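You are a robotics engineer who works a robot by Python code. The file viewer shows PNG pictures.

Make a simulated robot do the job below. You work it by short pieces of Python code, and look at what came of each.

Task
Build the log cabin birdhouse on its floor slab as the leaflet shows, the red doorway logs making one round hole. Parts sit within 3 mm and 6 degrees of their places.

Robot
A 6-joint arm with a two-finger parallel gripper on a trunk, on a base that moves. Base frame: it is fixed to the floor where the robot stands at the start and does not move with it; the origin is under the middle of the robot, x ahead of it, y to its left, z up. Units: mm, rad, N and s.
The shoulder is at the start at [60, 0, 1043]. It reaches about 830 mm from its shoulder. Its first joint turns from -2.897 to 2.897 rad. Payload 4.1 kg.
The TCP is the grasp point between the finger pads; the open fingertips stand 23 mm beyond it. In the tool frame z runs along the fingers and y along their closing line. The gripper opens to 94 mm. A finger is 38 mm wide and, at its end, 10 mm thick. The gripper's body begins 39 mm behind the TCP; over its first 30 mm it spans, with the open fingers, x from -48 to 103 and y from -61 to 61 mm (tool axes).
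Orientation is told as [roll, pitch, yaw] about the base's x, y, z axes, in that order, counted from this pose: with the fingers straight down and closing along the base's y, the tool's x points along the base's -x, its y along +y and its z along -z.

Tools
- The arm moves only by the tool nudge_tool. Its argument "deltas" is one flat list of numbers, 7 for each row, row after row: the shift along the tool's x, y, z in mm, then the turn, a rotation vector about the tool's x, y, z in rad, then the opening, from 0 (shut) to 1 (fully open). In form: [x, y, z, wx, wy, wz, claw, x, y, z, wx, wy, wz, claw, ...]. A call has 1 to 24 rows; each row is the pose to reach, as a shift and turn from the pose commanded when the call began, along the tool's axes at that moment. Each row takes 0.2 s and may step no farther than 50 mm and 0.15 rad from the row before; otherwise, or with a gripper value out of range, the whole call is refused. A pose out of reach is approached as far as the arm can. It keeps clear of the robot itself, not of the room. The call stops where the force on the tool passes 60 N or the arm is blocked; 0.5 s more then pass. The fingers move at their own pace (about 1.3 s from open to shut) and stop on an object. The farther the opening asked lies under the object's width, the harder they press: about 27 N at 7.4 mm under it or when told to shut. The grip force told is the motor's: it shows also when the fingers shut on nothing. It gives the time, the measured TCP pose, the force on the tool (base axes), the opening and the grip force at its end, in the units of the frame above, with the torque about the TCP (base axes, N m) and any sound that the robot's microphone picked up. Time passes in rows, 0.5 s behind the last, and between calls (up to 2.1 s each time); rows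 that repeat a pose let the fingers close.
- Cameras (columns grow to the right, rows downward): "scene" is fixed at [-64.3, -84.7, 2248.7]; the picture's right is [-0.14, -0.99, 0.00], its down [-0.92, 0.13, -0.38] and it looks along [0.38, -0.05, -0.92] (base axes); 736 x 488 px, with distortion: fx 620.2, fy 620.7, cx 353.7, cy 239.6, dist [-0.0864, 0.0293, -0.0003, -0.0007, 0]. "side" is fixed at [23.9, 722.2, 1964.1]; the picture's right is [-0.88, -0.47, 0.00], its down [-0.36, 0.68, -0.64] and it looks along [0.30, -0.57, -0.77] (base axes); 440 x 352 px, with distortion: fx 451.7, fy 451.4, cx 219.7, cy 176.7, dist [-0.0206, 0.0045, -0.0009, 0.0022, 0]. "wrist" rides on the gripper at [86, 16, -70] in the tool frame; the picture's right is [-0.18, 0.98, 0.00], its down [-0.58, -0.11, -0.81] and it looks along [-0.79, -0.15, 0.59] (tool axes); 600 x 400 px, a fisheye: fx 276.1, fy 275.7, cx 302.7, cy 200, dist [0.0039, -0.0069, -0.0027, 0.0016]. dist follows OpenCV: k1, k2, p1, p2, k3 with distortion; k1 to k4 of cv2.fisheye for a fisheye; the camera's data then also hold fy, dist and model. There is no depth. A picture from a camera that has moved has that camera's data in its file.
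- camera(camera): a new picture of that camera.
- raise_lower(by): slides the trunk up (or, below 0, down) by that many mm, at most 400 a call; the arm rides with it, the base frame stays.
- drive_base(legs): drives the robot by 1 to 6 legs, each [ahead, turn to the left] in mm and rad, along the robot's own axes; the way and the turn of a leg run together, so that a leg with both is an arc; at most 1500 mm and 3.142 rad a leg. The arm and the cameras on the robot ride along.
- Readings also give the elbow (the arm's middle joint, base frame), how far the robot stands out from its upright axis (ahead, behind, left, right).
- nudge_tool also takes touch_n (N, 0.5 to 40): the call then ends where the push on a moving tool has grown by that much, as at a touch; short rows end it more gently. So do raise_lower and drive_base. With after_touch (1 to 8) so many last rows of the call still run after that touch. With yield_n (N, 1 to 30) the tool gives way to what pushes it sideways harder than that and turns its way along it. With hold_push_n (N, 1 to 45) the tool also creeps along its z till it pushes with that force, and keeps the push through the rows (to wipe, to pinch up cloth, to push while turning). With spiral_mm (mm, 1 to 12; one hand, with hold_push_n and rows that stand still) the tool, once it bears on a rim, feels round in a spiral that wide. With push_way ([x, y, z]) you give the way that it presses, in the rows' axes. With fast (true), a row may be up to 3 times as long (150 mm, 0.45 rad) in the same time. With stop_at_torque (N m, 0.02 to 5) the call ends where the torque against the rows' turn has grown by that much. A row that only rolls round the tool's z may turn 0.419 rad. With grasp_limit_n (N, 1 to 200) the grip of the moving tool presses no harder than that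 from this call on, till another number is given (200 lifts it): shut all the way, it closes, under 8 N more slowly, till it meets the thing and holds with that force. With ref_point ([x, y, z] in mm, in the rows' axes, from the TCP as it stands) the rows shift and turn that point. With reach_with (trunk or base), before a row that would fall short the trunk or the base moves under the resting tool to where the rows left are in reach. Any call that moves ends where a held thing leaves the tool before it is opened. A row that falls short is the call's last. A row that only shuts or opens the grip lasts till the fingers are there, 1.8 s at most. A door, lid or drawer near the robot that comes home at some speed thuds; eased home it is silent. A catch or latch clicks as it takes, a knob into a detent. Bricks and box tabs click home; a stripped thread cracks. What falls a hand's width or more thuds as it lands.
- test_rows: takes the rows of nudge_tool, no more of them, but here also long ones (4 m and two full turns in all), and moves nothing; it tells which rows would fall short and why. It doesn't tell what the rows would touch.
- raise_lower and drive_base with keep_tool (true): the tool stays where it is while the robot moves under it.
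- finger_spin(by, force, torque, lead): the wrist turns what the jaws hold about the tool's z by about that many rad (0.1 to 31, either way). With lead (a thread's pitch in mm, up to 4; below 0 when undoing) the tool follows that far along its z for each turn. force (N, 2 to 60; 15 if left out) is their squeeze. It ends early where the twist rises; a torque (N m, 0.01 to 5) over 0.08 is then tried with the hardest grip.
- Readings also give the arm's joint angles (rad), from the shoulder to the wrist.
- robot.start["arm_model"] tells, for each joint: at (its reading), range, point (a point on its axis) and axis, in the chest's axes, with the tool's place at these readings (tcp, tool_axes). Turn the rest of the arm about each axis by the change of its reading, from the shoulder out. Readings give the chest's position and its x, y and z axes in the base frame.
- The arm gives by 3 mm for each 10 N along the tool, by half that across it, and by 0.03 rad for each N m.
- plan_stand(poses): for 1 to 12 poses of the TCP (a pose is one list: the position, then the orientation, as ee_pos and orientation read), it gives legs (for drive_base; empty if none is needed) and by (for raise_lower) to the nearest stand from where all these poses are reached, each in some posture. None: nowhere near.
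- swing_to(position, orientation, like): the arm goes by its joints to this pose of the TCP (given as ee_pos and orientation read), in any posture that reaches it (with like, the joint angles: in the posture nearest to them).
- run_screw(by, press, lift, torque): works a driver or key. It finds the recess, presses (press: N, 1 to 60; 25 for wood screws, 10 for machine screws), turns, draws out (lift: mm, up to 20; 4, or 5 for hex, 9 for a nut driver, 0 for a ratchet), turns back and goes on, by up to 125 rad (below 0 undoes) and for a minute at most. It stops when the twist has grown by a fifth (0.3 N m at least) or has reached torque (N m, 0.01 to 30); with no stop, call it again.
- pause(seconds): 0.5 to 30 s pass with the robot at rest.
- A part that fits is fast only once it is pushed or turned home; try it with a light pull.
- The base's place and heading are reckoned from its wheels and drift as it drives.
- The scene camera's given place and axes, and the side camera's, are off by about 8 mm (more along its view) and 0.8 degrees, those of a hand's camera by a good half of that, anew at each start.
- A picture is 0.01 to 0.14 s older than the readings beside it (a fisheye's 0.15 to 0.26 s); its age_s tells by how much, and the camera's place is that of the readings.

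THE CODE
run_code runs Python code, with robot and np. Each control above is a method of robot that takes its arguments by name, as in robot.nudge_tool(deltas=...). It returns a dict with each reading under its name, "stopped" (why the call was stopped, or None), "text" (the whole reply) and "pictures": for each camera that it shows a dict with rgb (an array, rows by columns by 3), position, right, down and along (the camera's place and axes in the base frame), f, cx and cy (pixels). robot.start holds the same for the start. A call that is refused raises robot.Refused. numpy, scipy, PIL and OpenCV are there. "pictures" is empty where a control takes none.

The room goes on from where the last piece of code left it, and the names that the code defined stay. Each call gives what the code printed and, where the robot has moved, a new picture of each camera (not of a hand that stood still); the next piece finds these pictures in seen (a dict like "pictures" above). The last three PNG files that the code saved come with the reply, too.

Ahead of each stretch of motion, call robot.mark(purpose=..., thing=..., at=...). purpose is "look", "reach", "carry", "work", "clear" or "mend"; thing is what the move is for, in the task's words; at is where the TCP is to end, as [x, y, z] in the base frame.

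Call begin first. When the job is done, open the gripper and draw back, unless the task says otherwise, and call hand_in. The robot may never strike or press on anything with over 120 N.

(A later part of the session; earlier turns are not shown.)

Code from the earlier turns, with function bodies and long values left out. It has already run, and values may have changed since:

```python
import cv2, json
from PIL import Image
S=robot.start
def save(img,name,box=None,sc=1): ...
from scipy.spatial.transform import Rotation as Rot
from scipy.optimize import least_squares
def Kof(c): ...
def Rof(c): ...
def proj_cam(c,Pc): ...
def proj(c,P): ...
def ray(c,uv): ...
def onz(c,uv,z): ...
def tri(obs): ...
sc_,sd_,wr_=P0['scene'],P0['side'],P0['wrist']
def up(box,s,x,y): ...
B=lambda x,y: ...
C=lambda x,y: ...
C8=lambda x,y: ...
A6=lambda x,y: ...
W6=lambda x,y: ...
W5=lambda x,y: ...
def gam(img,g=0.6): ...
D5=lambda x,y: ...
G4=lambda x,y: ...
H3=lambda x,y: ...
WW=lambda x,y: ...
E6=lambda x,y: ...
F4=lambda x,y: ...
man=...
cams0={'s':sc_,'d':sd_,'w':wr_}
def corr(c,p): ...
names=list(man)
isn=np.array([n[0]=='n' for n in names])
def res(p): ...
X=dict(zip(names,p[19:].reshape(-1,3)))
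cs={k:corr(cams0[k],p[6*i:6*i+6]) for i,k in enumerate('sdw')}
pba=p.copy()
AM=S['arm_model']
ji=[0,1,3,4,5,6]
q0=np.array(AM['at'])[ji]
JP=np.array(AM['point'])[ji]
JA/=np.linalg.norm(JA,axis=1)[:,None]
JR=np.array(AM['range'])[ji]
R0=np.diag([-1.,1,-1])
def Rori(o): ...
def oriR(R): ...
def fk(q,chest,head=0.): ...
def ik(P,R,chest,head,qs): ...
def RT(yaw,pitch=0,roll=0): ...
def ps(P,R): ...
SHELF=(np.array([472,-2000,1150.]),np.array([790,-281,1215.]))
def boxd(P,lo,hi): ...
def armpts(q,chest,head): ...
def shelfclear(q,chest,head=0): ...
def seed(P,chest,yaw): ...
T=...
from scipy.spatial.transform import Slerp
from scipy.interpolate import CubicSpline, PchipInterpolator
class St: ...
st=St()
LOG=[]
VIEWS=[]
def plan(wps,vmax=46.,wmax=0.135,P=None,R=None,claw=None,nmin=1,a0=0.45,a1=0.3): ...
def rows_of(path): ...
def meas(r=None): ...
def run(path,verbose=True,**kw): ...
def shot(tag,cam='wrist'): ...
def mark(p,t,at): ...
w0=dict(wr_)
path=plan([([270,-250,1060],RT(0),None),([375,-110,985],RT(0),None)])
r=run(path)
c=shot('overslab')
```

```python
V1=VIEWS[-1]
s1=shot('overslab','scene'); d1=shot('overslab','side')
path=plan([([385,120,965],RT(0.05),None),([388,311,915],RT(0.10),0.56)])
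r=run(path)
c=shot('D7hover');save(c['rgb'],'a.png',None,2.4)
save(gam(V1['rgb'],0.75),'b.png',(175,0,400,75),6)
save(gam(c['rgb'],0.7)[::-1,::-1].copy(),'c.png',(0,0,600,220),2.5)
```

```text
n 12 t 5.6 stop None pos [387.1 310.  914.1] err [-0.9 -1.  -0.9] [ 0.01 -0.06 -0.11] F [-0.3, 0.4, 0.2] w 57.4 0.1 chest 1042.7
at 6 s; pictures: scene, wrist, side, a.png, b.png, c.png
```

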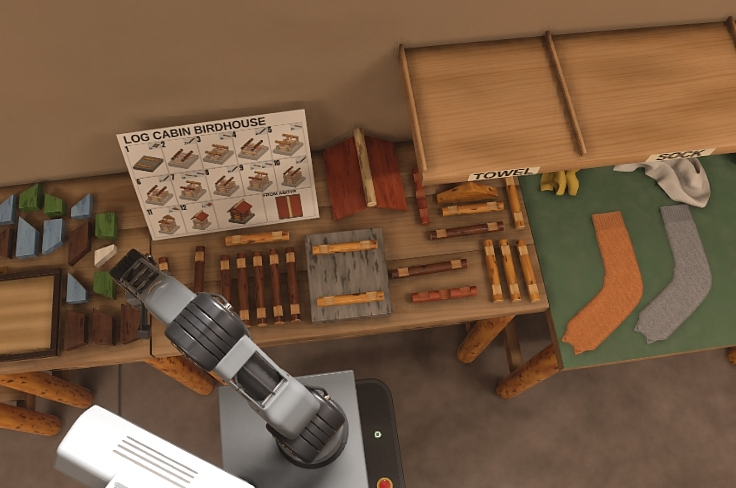

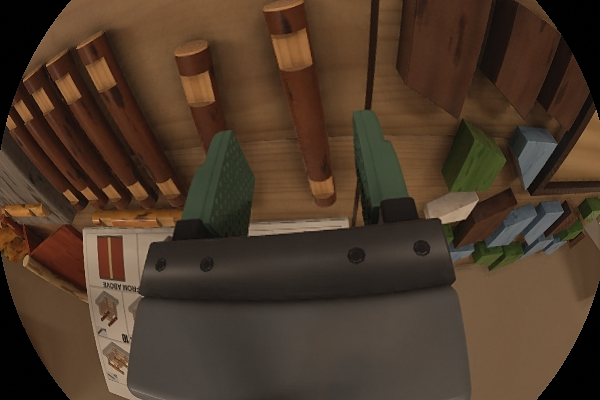

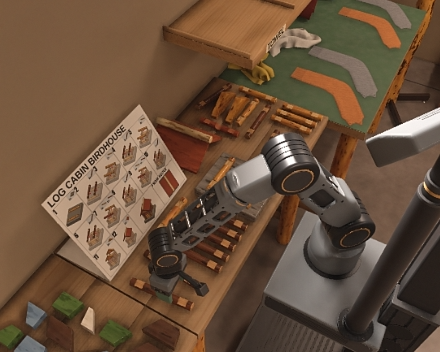

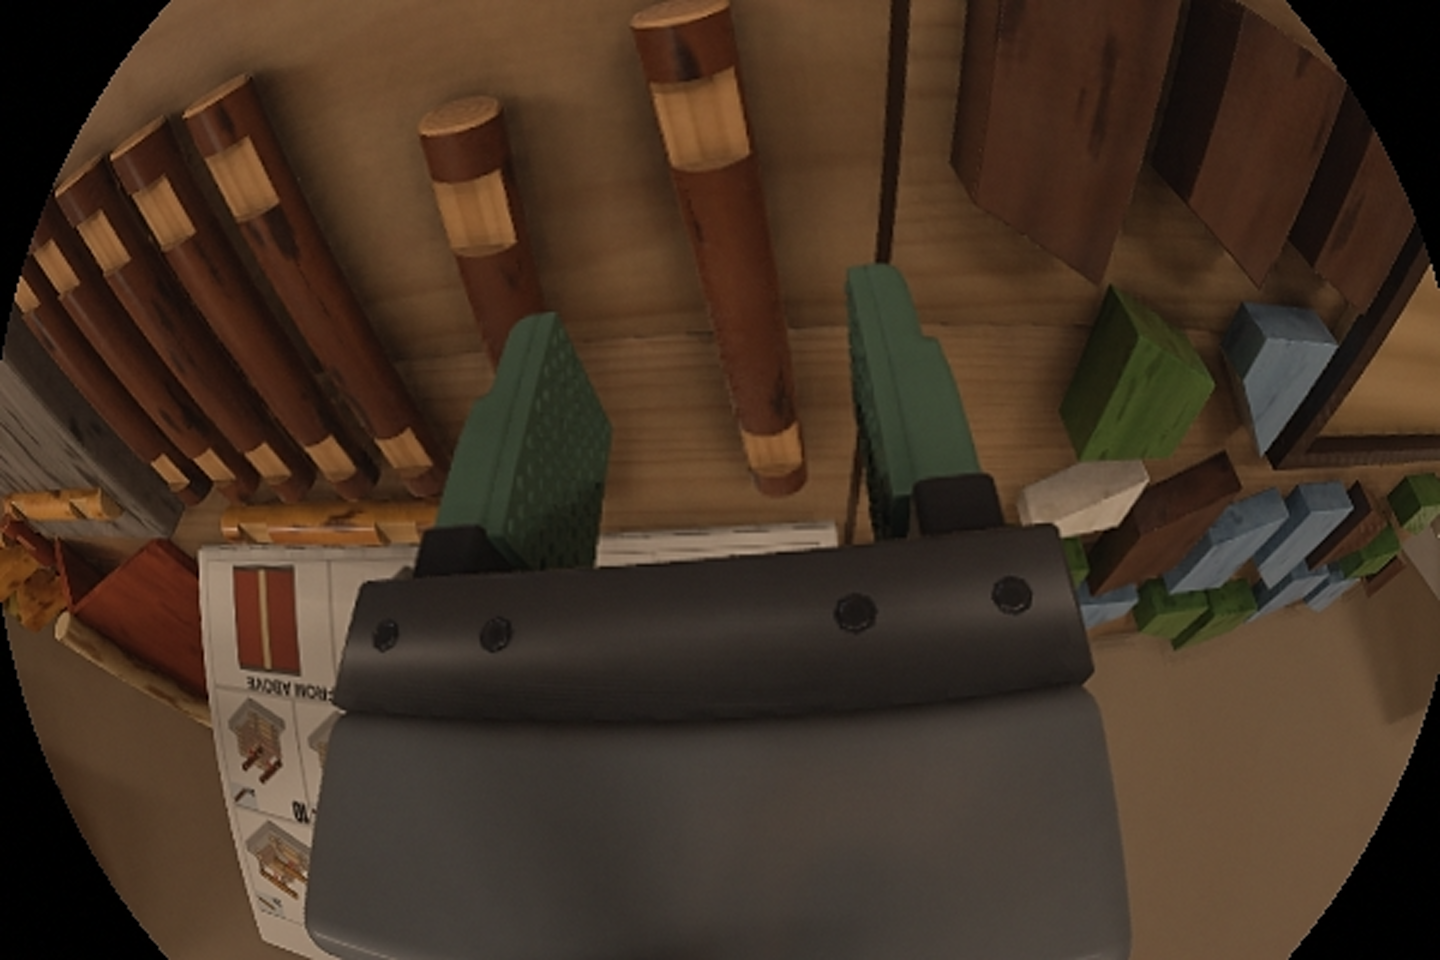

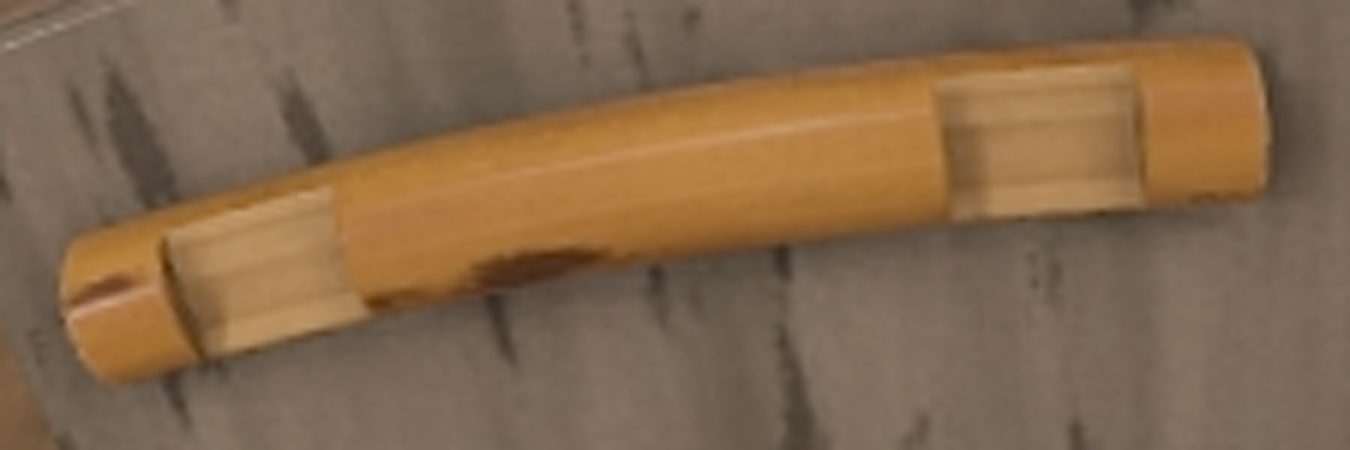

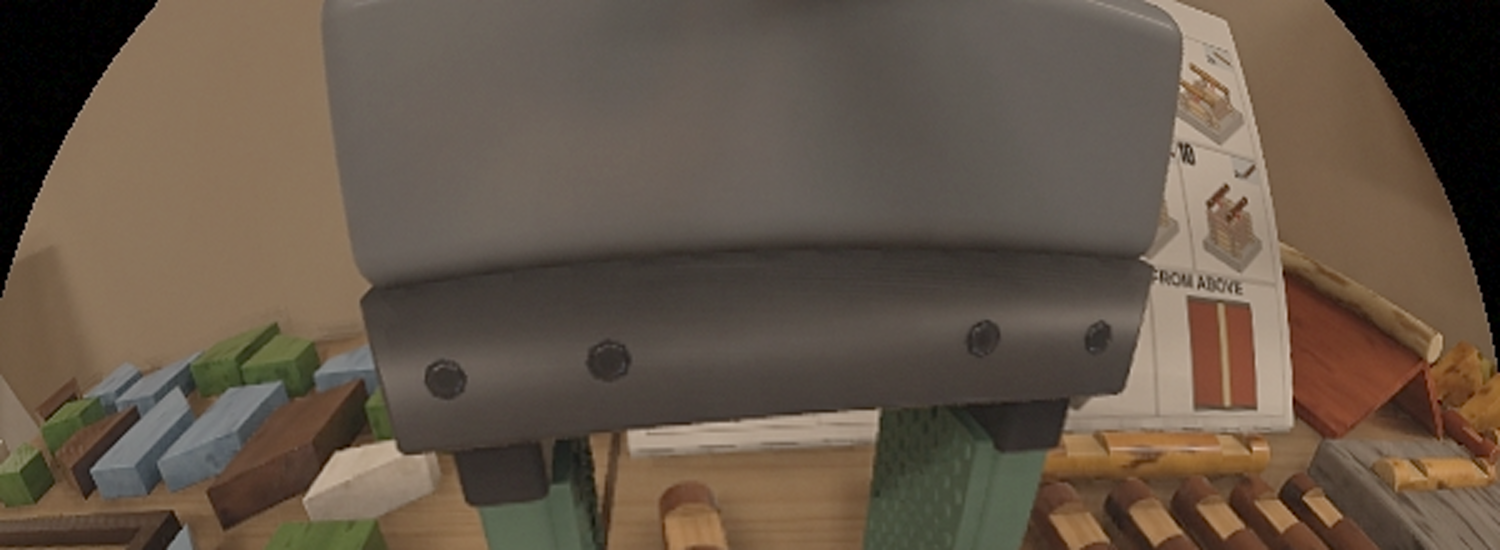

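```python
from scipy.ndimage import map_coordinates, gaussian_filter
PAR={}; PRI={}
def setp(k,v,sig=None):
    PAR[k]=np.array(v,float).ravel()
    if sig is not None: PRI[k]=(PAR[k].copy(),np.broadcast_to(np.array(sig,float),PAR[k].shape).copy())
setp('wrist',np.zeros(6),[3,3,3,.006,.006,.006]);PAR['wrist']=pba[12:18].copy()
setp('scene',np.zeros(6),[6,6,10,.012,.012,.012]);PAR['scene']=pba[0:6].copy()
setp('side',np.zeros(6),[6,6,10,.012,.012,.012]);PAR['side']=pba[6:12].copy()
setp('shape',[12,6,12.7,66,92,51,77],[1,1,1.5,2,3,2,3]) # r,floor,notch half, sD,hlD,sL,hlL
setp('zt',[806],[5]); setp('slab',[421,-123.5,836,-0.02],[5,5,5,.05])
OBJ={}
def addlog(n,a,b,kind):
    a=np.array(a[:2],float);b=np.array(b[:2],float)
    setp(n,[*((a+b)/2),np.arctan2(*(b-a)[::-1])],[8,8,.1]); OBJ[n]=dict(kind=kind,mode='table',par=n)
for i in range(1,8): addlog('D%d'%i,X['nD%dn'%i],X['nD%df'%i],'D')
addlog('D8',X['nD8r'],X['nD8l'],'D');addlog('D9',X['nD9r'],X['nD9l'],'D');addlog('D10',[694,-545],[725.7,-414],'D')
for i in range(1,5): addlog('L%d'%i,X['nL%dn'%i],X['nL%df'%i],'L')
addlog('L5',[557.2,-510.2],[558,-408.9],'L');addlog('L0',[546,38.2],[548,139.7],'L')
addlog('R1',[343.7,-397.9],[344.8,-296.3],'R');addlog('R2',[557.2,-334],[658.7,-333.9],'R')
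OBJ['Sf']=dict(kind='L',mode='cab',lvl=0,side=-1,par=None);OBJ['Sb']=dict(kind='L',mode='cab',lvl=0,side=1,par=None)
def Rz(a): c,s=np.cos(a),np.sin(a);return np.array([[c,-s,0],[s,c,0],[0,0,1.]])
def cabpose(kind,lvl,side,PAR=PAR):
    sh=PAR['shape'];s=PAR['slab'];R=Rz(s[3])
    off=np.array([0,side*sh[5],lvl*2*sh[1]]) if kind=='D' else np.array([side*sh[3],0,lvl*2*sh[1]])
    return s[:3]+R@off,(R if kind=='D' else R@Rz(np.pi/2))
def opose(o,v=None,PAR=PAR):
    if o['mode']=='table':
        p=PAR[o['par']];return np.array([p[0],p[1],PAR['zt'][0]+PAR['shape'][0]]),Rz(p[2])
    if o['mode']=='cab':
        P,R=cabpose(o['kind'],o['lvl'],o['side'],PAR)
        if o['par']: p=PAR[o['par']];P=P+R@p[:3];R=R@Rot.from_rotvec(p[3:6]).as_matrix()
        return P,R
    if o['mode']=='hand':
        p=PAR[o['par']];T,R=v['tcp'];return T+R@p[:3],R@Rot.from_rotvec(p[3:6]).as_matrix()@o.get('R',R0)
    if o['mode']=='free':
        p=PAR[o['par']];return p[:3],Rot.from_rotvec(p[3:6]).as_matrix()@o['R']
def dims(kind,PAR=PAR):
    sh=PAR['shape'];return (sh[0],sh[1],sh[2])+((sh[3],sh[4]) if kind=='D' else (sh[5],sh[6]))
def vcam(v,PAR=PAR):
    c=corr(v,PAR[v['cam']])
    if v.get('par'): c=corr(c,PAR[v['par']])
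    if v.get('frame'):
        f=PAR[v['frame']];Rf=Rot.from_rotvec(f[3:6]).as_matrix();o=np.array([420,-120,850.])
        c['position']=o+Rf@(c['position']-o)+f[:3];c['right'],c['down'],c['along']=(Rf@Rof(c)).T
    return c
def inside(kind,L,eps=0.25):
    r,f,hw,s,hl=dims(kind);ax=np.abs(L[...,0])
    m=(ax<hl-eps)&(L[...,1]**2+L[...,2]**2<(r-eps)**2)&~((np.abs(ax-s)<hw+eps)&(np.abs(L[...,2])>f-eps))
    return m
def local(kind,E,PAR=PAR):
    # E columns: ks,khw,khl,x0,theta,floorflag
    r,f,hw,s,hl=dims(kind,PAR);x=E[:,0]*s+E[:,1]*hw+E[:,2]*hl+E[:,3]
    th=np.where(E[:,5]>0,np.sign(E[:,4])*np.arccos(f/r),E[:,4])
    return np.c_[x,r*np.sin(th),r*np.cos(th)]
def edges(kind,C,sill=False,step=3.):
    r,f,hw,s,hl=dims(kind);E=[];tf=np.arccos(f/r);da=step/r
    ph=np.arctan2(C[1],C[2]);dl=np.arccos(min(.999,r/np.hypot(C[1],C[2])))
    wrap=lambda a:(a+np.pi)%(2*np.pi)-np.pi
    for th in (wrap(ph-dl),wrap(ph+dl)):
        if sill and abs(th)>np.pi/2: th=np.sign(th)*np.pi/2
        for x in np.arange(-hl+3,hl-2,step*1.3):
            if abs(abs(x)-s)<hw+1.5 and not (tf+.3<abs(th)<np.pi-tf-.3): continue
            if kind=='R' and abs(x)<17: continue
            E.append([0,0,0,x,th,0,0])
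    for sg in (-1,1):
        for th in np.arange(-np.pi,np.pi,da):
            if abs(th)>(1.45 if sill else 2.3): continue
            if sg*C[0]>hl and sg*C[0]-hl<0.25*np.hypot(C[1],C[2]) and abs(wrap(th-ph))<dl: continue
            E.append([0,0,sg,0,th,0,1])
        for w in (-1,1):
            xw=sg*s+w*hw; wallvis=(C[0]-xw)*(-w)>0
            for th in np.arange(-tf+.2,tf-.15,da*0.7): E.append([sg,w,0,0,th,0,1])
            if abs(wrap(w*tf-ph))<dl-0.35 or True:
                for x in np.arange(-hw+3,hw-2,step): E.append([sg,0,0,x,w,1,0])
    return np.array(E)
BODY=np.array([[362,575],[1060,515],[1150,450],[1145,540],[1110,680],[1140,960],[295,960],[322,700],[318,590]])/2.4
def handmask(v):
    if 'mask' in v and v.get('maskok'): return v['mask']
    m=np.zeros(v['rgb'].shape[:2],np.uint8)
    if v['cam']=='wrist':
        cv2.fillPoly(m,[BODY.astype(np.int32)],1)
        c=corr(v,PAR['wrist']);T,R=v['tcp'];g=v['gw']/2
        for sg in (-1,1):
            for (z0,z1,y0,y1,xw) in ((0,24,g-1,g+11,20),(-42,3,g-1,g+16,21)):
                pts=np.array([[x,sg*y,z] for x in np.linspace(-xw,xw,4) for y in (y0,y1) for z in np.linspace(z0,z1,4)])
                cv2.fillConvexPoly(m,cv2.convexHull(proj(c,T+pts@R.T).round().astype(np.int32)),1)
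        yy,xx=np.mgrid[:400,:600];m[np.hypot(xx-302.7,yy-200)>296]=1
        m=cv2.dilate(m,np.ones((5,5),np.uint8))
    for poly in v.get('block',[]): cv2.fillPoly(m,[np.array(poly,np.int32)],1)
    m[:2]=1;m[-2:]=1;m[:,:2]=1;m[:,-2:]=1
    v['mask']=m;return m
def visible(Pw,c,v):
    D=c['position']-Pw;D/=np.linalg.norm(D,axis=1)[:,None];ok=np.ones(len(Pw),bool)
    t=np.r_[np.arange(0.7,30,1.0),np.arange(30,170,3.)]
    Q=Pw[:,None]+D[:,None]*t[None,:,None]
    for n,o in v['objs'].items():
        P,R=opose(o,v)
        if np.min(np.linalg.norm(Q[:,::8]-P,axis=2))>115: continue
        ok&=~inside(o['kind'],(Q-P)@R).any(1)
    s=PAR['slab'];L=(Q-s[:3])@Rz(s[3]);ok&=~((abs(L[...,0])<109)&(abs(L[...,1])<94)&(L[...,2]<-0.3)).any(1)
    return ok
def measure(v,names=None,rad=3.,thr=4.):
    c=vcam(v);m=handmask(v);out=[]
    if 'lab' not in v: v['lab']=gaussian_filter(v['rgb'].astype(np.float32),(0.6,0.6,0))
    for n,o in v['objs'].items():
        if names is not None and n not in names: continue
        if n in v.get('skip',()): continue
        P,R=opose(o,v);C=(c['position']-P)@R;dist=np.linalg.norm(C);ppm=c['f']/dist
        E=edges(o['kind'],C,o.get('lvl')==0,step=float(np.clip(2.0/ppm,2.2,5)))
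        L=local(o['kind'],E);Pw=P+L@R.T;uv=proj(c,Pw)
        ok=(uv[:,0]>3)&(uv[:,1]>3)&(uv[:,0]<m.shape[1]-4)&(uv[:,1]<m.shape[0]-4)
        ok[ok]=m[uv[ok,1].round().astype(int),uv[ok,0].round().astype(int)]==0
        if ok.sum()<5: continue
        E,L,Pw,uv=E[ok],L[ok],Pw[ok],uv[ok];ok=visible(Pw,c,v)
        if ok.sum()<5: continue
        E,L,Pw,uv=E[ok],L[ok],Pw[ok],uv[ok]
        T=np.where(E[:,6:7]>0,np.c_[0*L[:,0],L[:,2],-L[:,1]]/12,[[1,0,0]])
        t2=proj(c,Pw+0.3*T@R.T)-uv;tl=np.linalg.norm(t2,axis=1);t2/=tl[:,None]+1e-9;nr=np.c_[-t2[:,1],t2[:,0]]
        ss=np.arange(-rad-.5,rad+.51,.25)
        prof=0
        for dt in (-.7,0,.7):
            q=uv[:,None]+nr[:,None]*ss[None,:,None]+t2[:,None]*dt
            prof=prof+np.stack([map_coordinates(v['lab'][...,k],[q[...,1],q[...,0]],order=1,mode='nearest') for k in range(3)],-1)/3
        g=np.linalg.norm(prof[:,4:]-prof[:,:-4],axis=2);s2=ss[2:-2]
        pk=np.zeros_like(g,bool);pk[:,1:-1]=(g[:,1:-1]>=g[:,:-2])&(g[:,1:-1]>=g[:,2:])
        sc2=np.where(pk,g*np.exp(-0.5*(s2/(0.7*rad))**2),0);j=sc2.argmax(1);i=np.arange(len(j))
        jj=np.clip(j,1,len(s2)-2);a,b,d=g[i,jj-1],g[i,jj],g[i,jj+1];off=s2[jj]+0.25*np.clip(0.5*(a-d)/(a-2*b+d-1e-9),-1,1)
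        ok=(sc2.max(1)>0)&(b>thr)&(tl>0.3*ppm*0.25)
        if ok.sum()<4: continue
        out.append(dict(v=v,n=n,o=o,E=E[ok],uv=(uv+nr*off[:,None])[ok],nr=nr[ok],w=np.clip(b[ok]/18,0.25,1)*v.get('w',1.)))
    return out
def resid(m,c=None):
    c=vcam(m['v']) if c is None else c
    P,R=opose(m['o'],m['v']);return ((proj(c,P+local(m['o']['kind'],m['E'])@R.T)-m['uv'])*m['nr']).sum(1)
def deps(m):
    v,o=m['v'],m['o'];return [k for k in (v['cam'],v.get('par'),v.get('frame'),'shape',o['par'],{'table':'zt','cab':'slab'}.get(o['mode'])) if k]
def solve(M,free,it=3,sig=0.8,extra=None):
    idx={};n=0
    for k in free: idx[k]=n;n+=len(PAR[k])
    for _ in range(it):
        H=np.zeros((n,n));g=np.zeros(n);rs=[]
        for m in M:
            c0=vcam(m['v']);r=resid(m,c0);rs.append(r);w=m['w']/sig**2/(1+(r/0.5)**2);J=[];ii=[]
            for k in deps(m):
                if k not in idx: continue
                isc=k in (m['v']['cam'],m['v'].get('par'),m['v'].get('frame'))
                for j in range(len(PAR[k])):
                    h=1e-4;PAR[k][j]+=h;J.append((resid(m,None if isc else c0)-r)/h);PAR[k][j]-=h;ii.append(idx[k]+j)
            if not J: continue
            J=np.array(J);H[np.ix_(ii,ii)]+=(J*w)@J.T;g[ii]+=(J*w)@r
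        for k in free:
            mu,sg=PRI[k];s=slice(idx[k],idx[k]+len(mu));H[s,s]+=np.diag(1/sg**2);g[s]+=(PAR[k]-mu)/sg**2
        d=-np.linalg.solve(H,g)
        for k in free: PAR[k]+=d[idx[k]:idx[k]+len(PAR[k])]
    Cv=np.sqrt(np.diag(np.linalg.inv(H)));rs=np.concatenate(rs)
    return {k:Cv[idx[k]:idx[k]+len(PAR[k])] for k in free},np.median(abs(rs)),len(rs)
def fit(views,free,names=None,rads=(4,3,2,1.5),it=2):
    for rad in rads:
        M=[m for v in views for m in measure(v,names,rad if v['cam']=='wrist' else min(rad,1.75))]
        sd,med,n=solve(M,free,it)
    return sd,med,n,M
def draw(v,name,box=None,sc=2.4,names=None,g=0.75):
    img=gam(v['rgb'],g);box=box or (0,0,img.shape[1],img.shape[0])
    img=cv2.resize(img[box[1]:box[3],box[0]:box[2]],None,fx=sc,fy=sc,interpolation=cv2.INTER_CUBIC);c=vcam(v);m=handmask(v)
    for n,o in v['objs'].items():
        if names is not None and n not in names: continue
        P,R=opose(o,v);E=edges(o['kind'],(c['position']-P)@R,o.get('lvl')==0,2.);Pw=P+local(o['kind'],E)@R.T
        for u in proj(c,Pw[visible(Pw,c,v)]):
            if 0<=u[0]<m.shape[1]-1 and 0<=u[1]<m.shape[0]-1 and not m[int(u[1]+.5),int(u[0]+.5)]:
                cv2.circle(img,tuple((((u-box[:2]+.5)*sc-.5)*8).round().astype(int).tolist()),7,(0,255,255),-1,cv2.LINE_AA,3)
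    Image.fromarray(img).save(name)
def reg(v):
    v['objs']=dict(OBJ)
    if v['cam']=='wrist':
        v['par']='v_%d'%[i for i,u in enumerate(VIEWS) if u is v][0];setp(v['par'],np.zeros(6),[.25,.25,.25,.001,.001,.001])
    return v
sS=dict(sc_);sS.update(cam='scene',tag='start',skip=('D10','R2'),block=[[(420,100),(560,100),(560,172),(420,187)],[(485,296),(545,296),(545,340),(485,340)]]);VIEWS.append(sS)
dS=dict(sd_);dS.update(cam='side',tag='start');VIEWS.append(dS)
V2=VIEWS[4];print([ (i,v['cam'],v['tag']) for i,v in enumerate(VIEWS)])
for v in (w0,V1,V2,sS,dS): reg(v)
w0['skip']=('D10',);V1['skip']=('D10','R2');V2['skip']=('D10','R1','R2','L1','L2','L3','L4','L5','D8','D9')
draw(V1,'a.png');draw(V2,'b.png')
```

```text
[(0, 'wrist', 'start'), (1, 'wrist', 'overslab'), (2, 'scene', 'overslab'), (3, 'side', 'overslab'), (4, 'wrist', 'D7hover'), (5, 'scene', 'start'), (6, 'side', 'start')]
at 6 s; pictures: a.png, b.png
```

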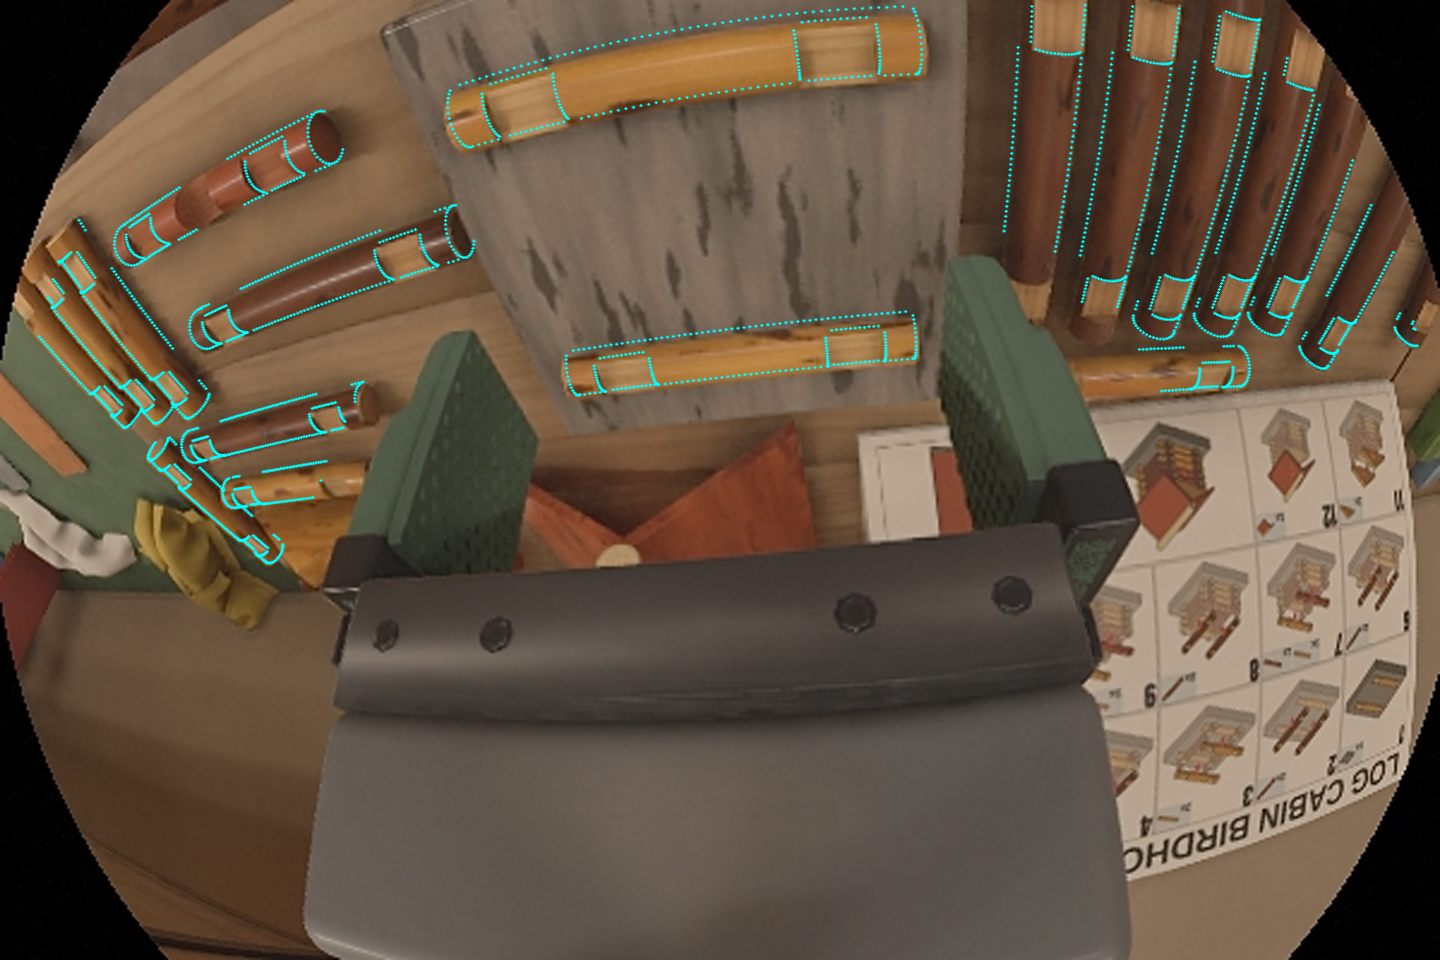

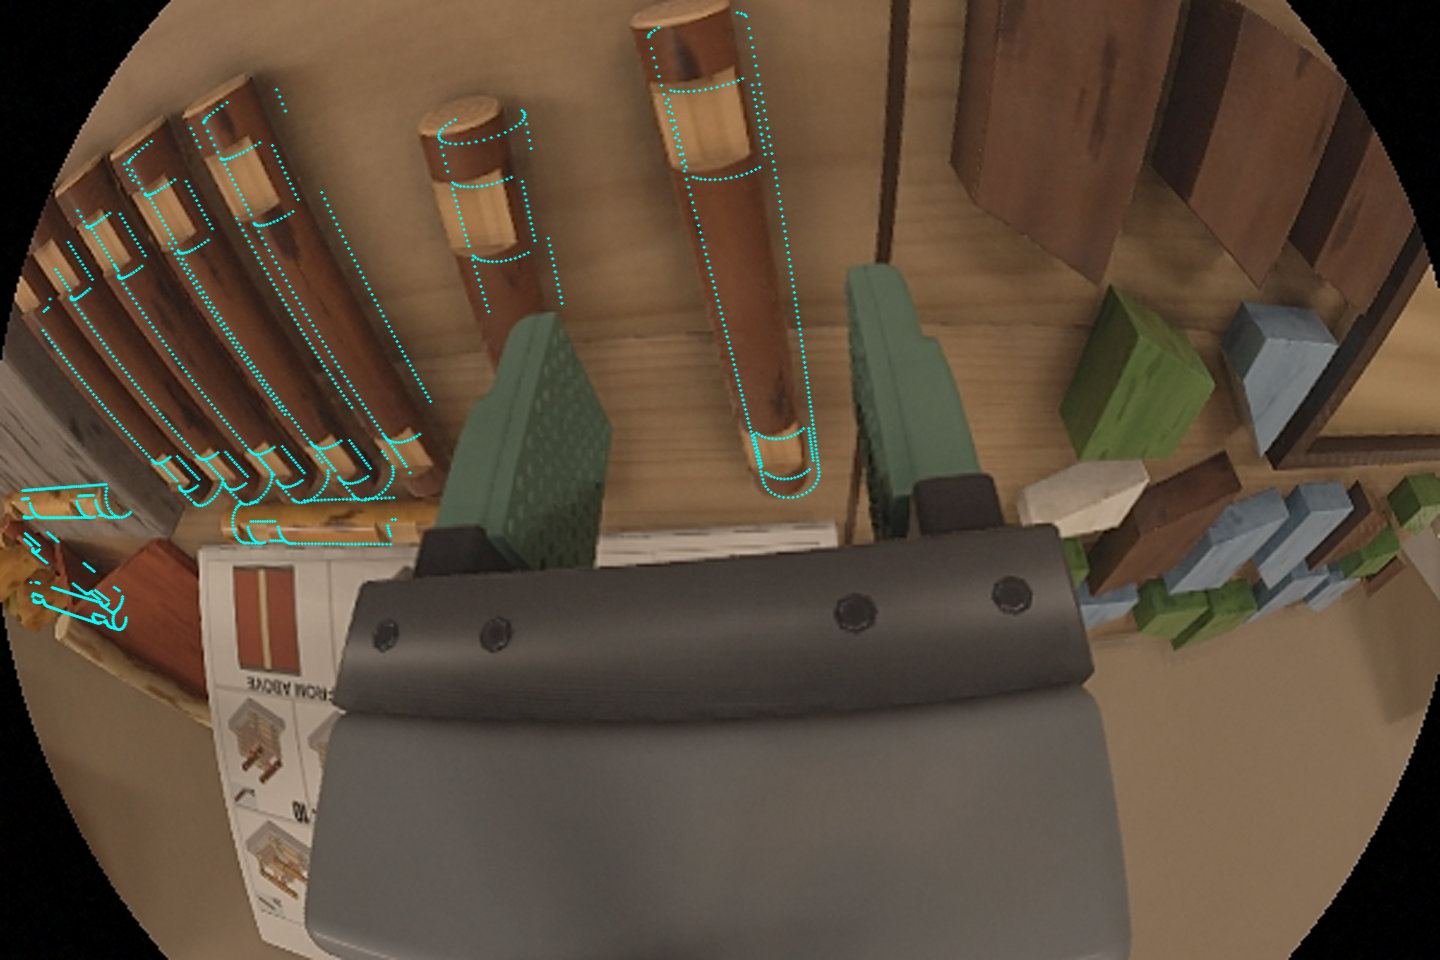

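```python
m1={'nD1n':WW(1059,26),'nD2n':WW(1155,33),'nD3n':WW(1237,45),'nD2f':WW(1103,298),'nD3f':WW(1171,298),'nD4f':WW(1233,298),'nD5f':WW(1286,298),'nD6f':WW(1340,337),'nD8l':WW(402,258),'nD9l':WW(329,420),'slabNR':WW(385,30),'slabFR':WW(570,432),'roofNL':WW(793,422),'leafBR':WW(859,432),'leafBL':WW(1392,380)}
m2={'nD7n':WW(700,117),'nD7f':WW(771,447),'nD6n':WW(475,209),'nD5n':WW(242,177),'nD5f':WW(401,447),'nD4n':WW(163,212),'nD4f':WW(330,458),'nD3n':WW(103,240),'nD3f':WW(267,462),'leafBR':WW(199,548),'leafBL':WW(835,522),'slabFL':WW(177,537)}
def res2(p):
    cs={k:corr(cams0[k],p[6*i:6*i+6]) for i,k in enumerate('sdw')}
    c1=corr(V1,p[12:18]);c2=corr(V2,p[12:18])
    X=p[19:].reshape(-1,3);r=[]
    for k,c in cs.items():
        ii=[i for i,n in enumerate(names) if k in man[n]]
        r+=list(((proj(c,X[ii])-[man[names[i]][k] for i in ii])/0.5).ravel())
    for c,mm in ((c1,m1),(c2,m2)):
        r+=list(((proj(c,X[[names.index(n) for n in mm]])-list(mm.values()))/1.0).ravel())
    r+=list((X[isn,2]-p[18])/1.0)
    r+=list(p[0:3]/6)+list(p[3:6]/0.01)+list(p[6:9]/6)+list(p[9:12]/0.01)+list(p[12:15]/3)+list(p[15:18]/0.005)
    return np.array(r)
sol=least_squares(res2,pba,loss='soft_l1',x_scale='jac');p=sol.x
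print(sol.cost,p[:18].reshape(3,6)*[1,1,1,57.3,57.3,57.3],p[18])
Xo=X;X=dict(zip(names,p[19:].reshape(-1,3)))
Aff=np.linalg.lstsq(np.array([[*Xo[n][:2],1] for n in names if n[0]=='n']),np.array([X[n][:2] for n in names if n[0]=='n']),rcond=None)[0];print(Aff)
PAR['scene'],PAR['side'],PAR['wrist']=p[0:6].copy(),p[6:12].copy(),p[12:18].copy()
for n,o in OBJ.items():
    if o['par']: 
        q=PAR[n].copy();q[:2]=np.r_[q[:2],1]@Aff;setp(n,q,[8,8,.1])
PAR['slab'][:2]=np.r_[PAR['slab'][:2],1]@Aff;PAR['zt'][0]=p[18]-18;PAR['slab'][2]=p[18]+12
views=[w0,V1,V2,sS,dS]
tab=[n for n,o in OBJ.items() if o['par']]
import time;t0=time.time()
sd,med,n,M=fit(views,['wrist','scene','side','shape','zt','slab']+tab+[v['par'] for v in views if v.get('par')])
print(time.time()-t0,med,n)
np.set_printoptions(precision=3)
for k in sd: print(k,PAR[k],sd[k])
draw(V1,'a.png');draw(V2,'b.png');draw(dS,'c.png',(110,70,340,320),5)
```

```text
58.51342604103165 [[-2.19  3.03  2.28 -0.05 -0.43 -1.  ]
 [-2.73 -7.51  8.77  0.26 -0.28 -1.03]
 [-2.76  1.09 -0.31 -1.11  0.14 -0.38]] 830.1888348006094
[[ 1.    0.  ]
 [-0.01  0.99]
 [ 2.31 -6.39]]
5.139630556106567 0.2239119353381624 8006
wrist [-2.955  0.071  2.616 -0.011  0.003 -0.005] [1.414 1.907 1.734 0.001 0.001 0.001]
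scene [-2.32  -3.45   4.461 -0.006 -0.007 -0.015] [2.862 3.79  2.227 0.002 0.002 0.001]
side [-2.739 -1.639 10.226  0.007 -0.005 -0.013] [2.645 2.776 2.408 0.002 0.002 0.001]
shape [11.514  5.47  12.208 65.281 92.222 50.268 77.81 ] [0.028 0.061 0.04  0.071 0.119 0.082 0.12 ]
zt [809.004] [2.158]
slab [ 424.119 -126.8    838.78    -0.018] [1.452 1.443 2.161 0.001]
D1 [418.561   6.946  -0.006] [1.452 1.444 0.002]
D2 [418.668  47.042  -0.004] [1.45  1.444 0.002]
D3 [418.887  87.207  -0.005] [1.448 1.444 0.002]
D4 [418.996 127.288  -0.006] [1.449 1.445 0.002]
D5 [419.149 167.316  -0.008] [1.45  1.446 0.002]
D6 [449.48  233.44   -0.085] [1.46  1.462 0.002]
D7 [431.164 310.615   0.1  ] [1.462 1.462 0.001]
D8 [ 414.858 -326.368    1.602] [1.47  1.457 0.002]
D9 [ 502.254 -435.764    1.589] [1.521 1.502 0.003]
D10 [ 715.317 -480.124    1.341] [1.779 1.97  0.011]
L1 [ 390.021 -480.028   -0.032] [1.501 1.47  0.003]
L2 [ 386.014 -521.123   -0.006] [1.51  1.477 0.003]
L3 [ 379.982 -565.917    0.021] [1.528 1.494 0.005]
L4 [ 571.716 -574.003   -0.01 ] [1.599 1.553 0.005]
L5 [ 560.143 -461.782    1.559] [1.567 1.541 0.005]
L0 [548.531  83.503   1.551] [1.495 1.491 0.004]
R1 [ 346.818 -350.467    1.566] [1.462 1.447 0.002]
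R2 [ 610.685 -338.932   -0.016] [1.692 1.578 0.01 ]
v_0 [ 0.038  0.323  0.32  -0.003 -0.001  0.   ] [0.235 0.229 0.234 0.001 0.001 0.001]
v_1 [-0.267 -0.279 -0.719  0.002 -0.001 -0.001] [0.206 0.202 0.196 0.001 0.001 0.001]
v_4 [ 0.209 -0.044  0.417  0.     0.003  0.001] [0.239 0.223 0.228 0.001 0.001 0.001]
at 6 s; pictures: a.png, b.png, c.png
```

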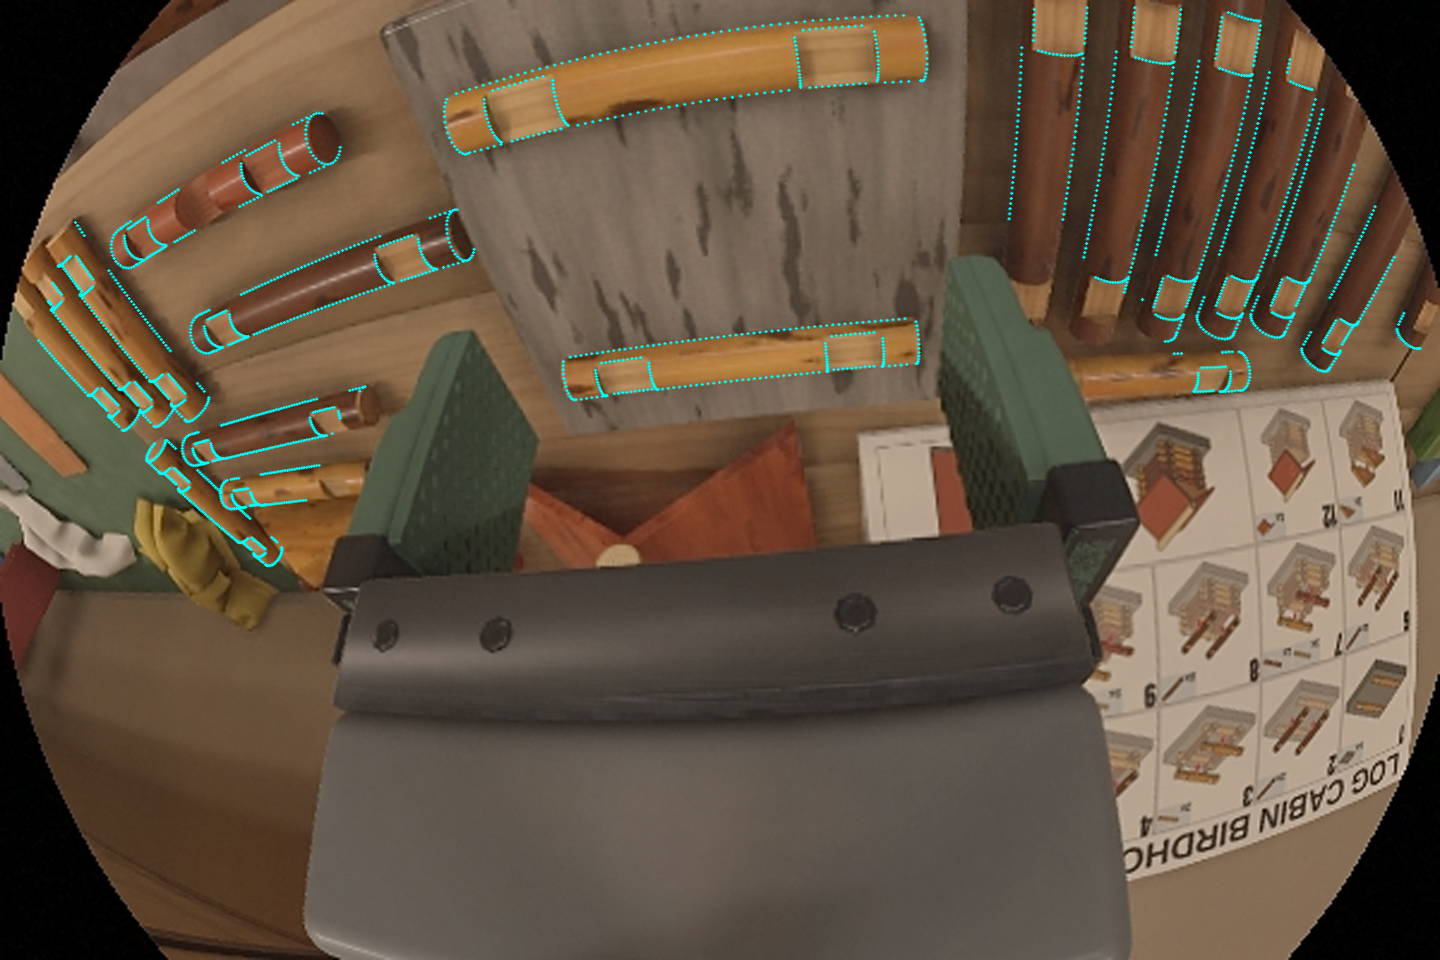

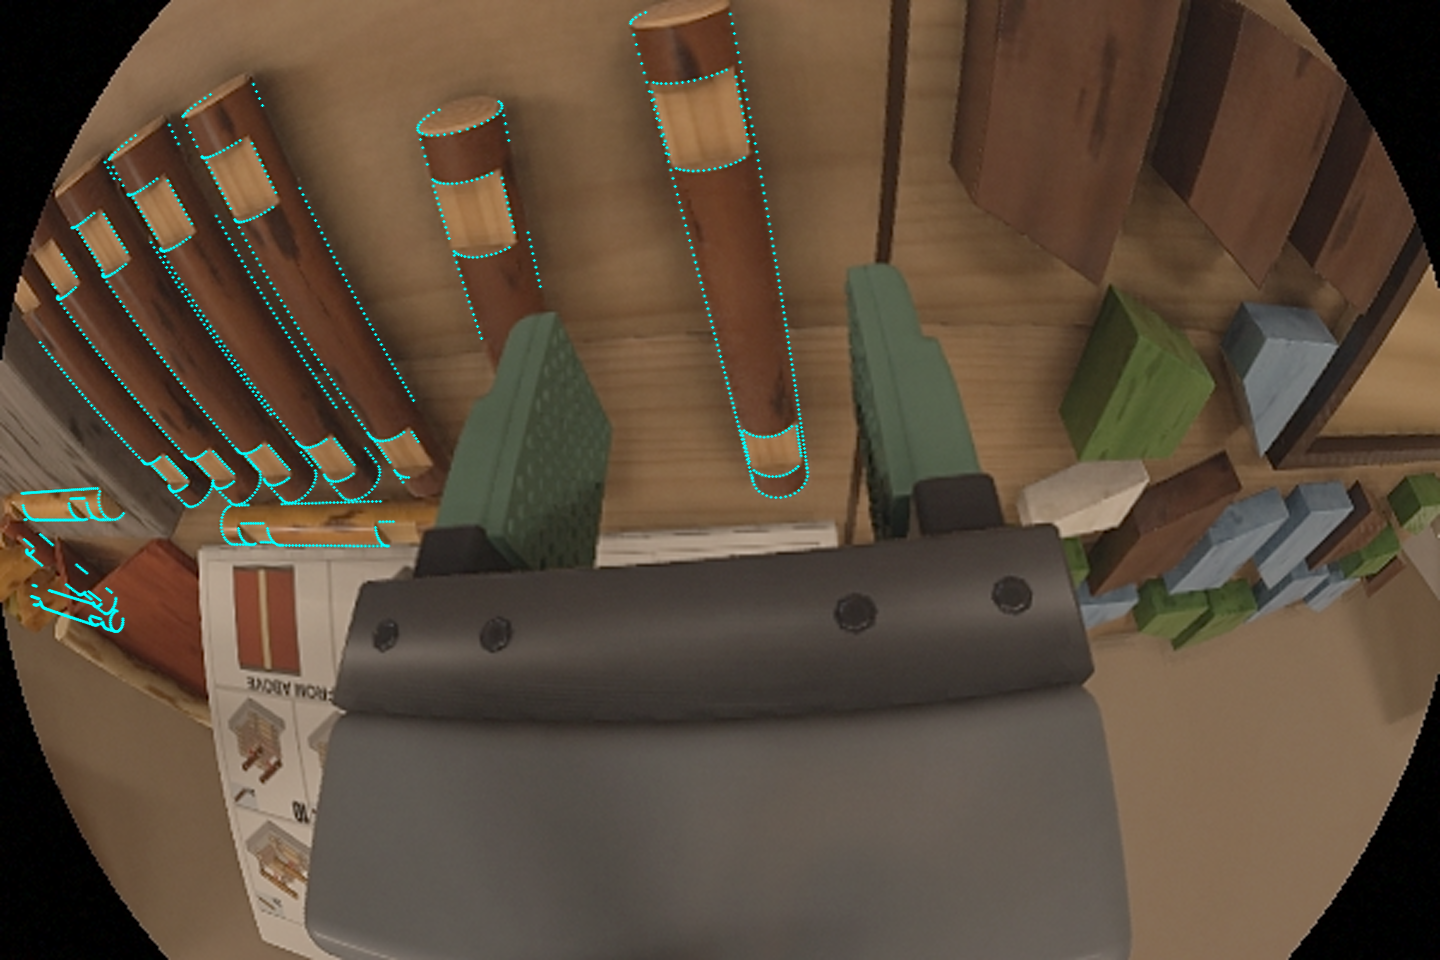

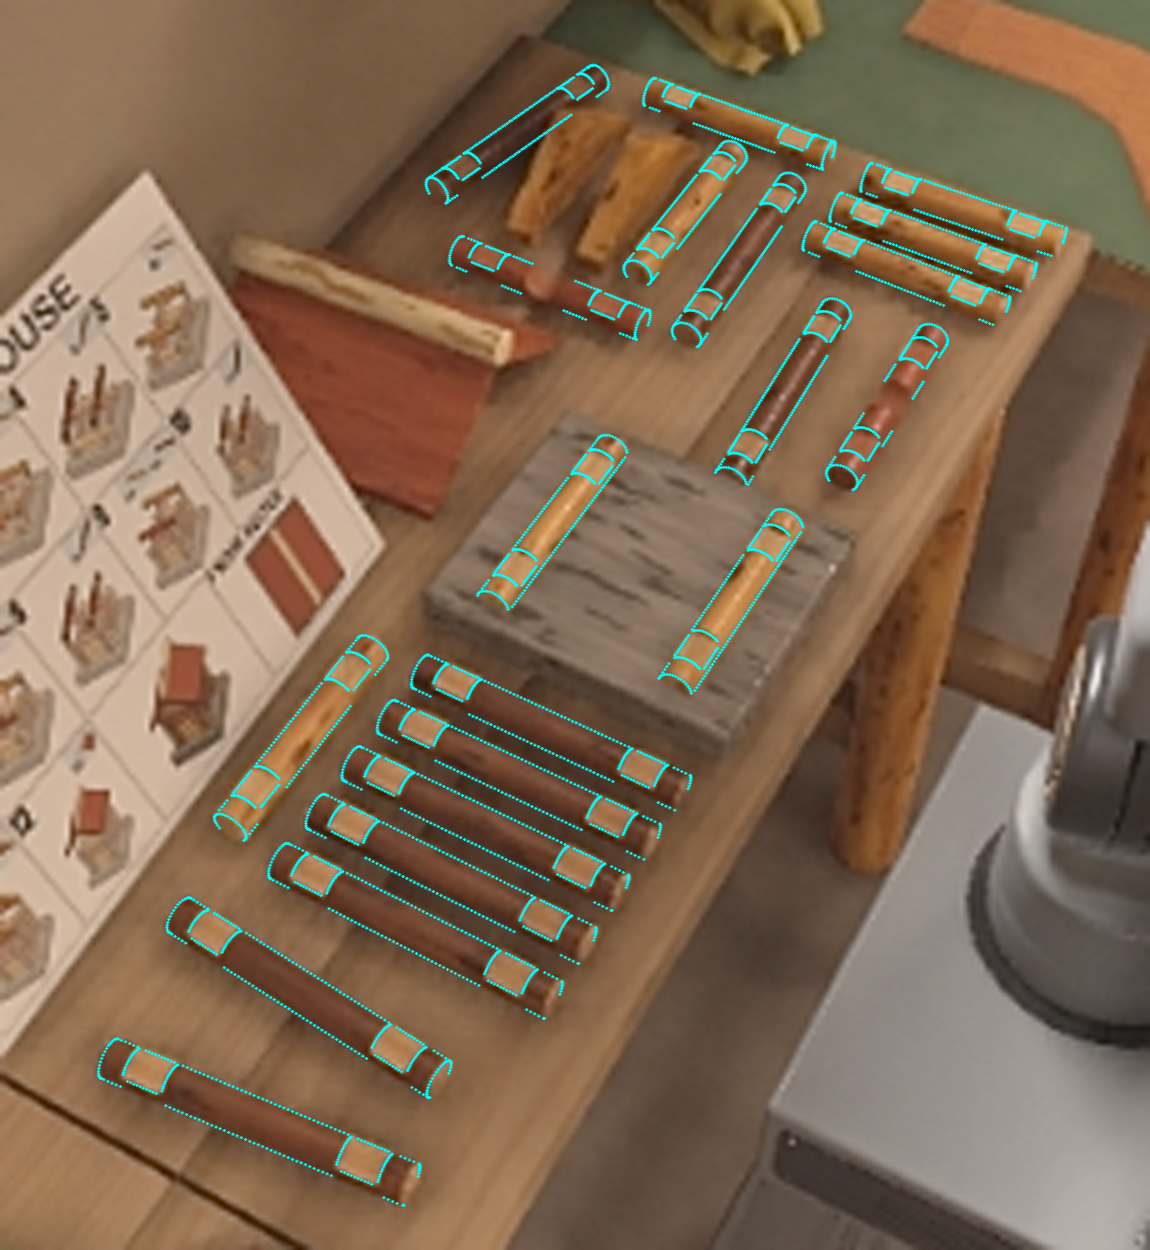

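```python
def drawf(v,name,box,sc):
    img=cv2.resize(gam(v['rgb'],.6)[box[1]:box[3],box[0]:box[2]],None,fx=sc,fy=sc,interpolation=cv2.INTER_CUBIC)
    c=corr(v,PAR['wrist']);T,R=v['tcp'];g=v['gw']/2
    for sg in (-1,1):
        pts=[[x,sg*g,23] for x in np.linspace(-19,19,14)]+[[x,sg*g,z] for x in (-19,19) for z in np.linspace(-20,23,14)]+[[19,sg*(g+y),23] for y in np.linspace(0,10,5)]
        for u in proj(c,T+np.array(pts)@R.T): cv2.circle(img,tuple((((u-box[:2]+.5)*sc-.5)*8).round().astype(int).tolist()),12,(255,0,0),-1,cv2.LINE_AA,3)
    Image.fromarray(img).save(name)
drawf(w0,'a.png',(130,95,480,255),4.2);drawf(V2,'b.png',(160,95,430,255),5.4)
print(robot.test_rows(deltas=rows_of([(st.P,st.R,0.56)]))['text'])
```

```text
every row is in reach
at 6 s; pictures: scene, wrist, side, a.png, b.png
```

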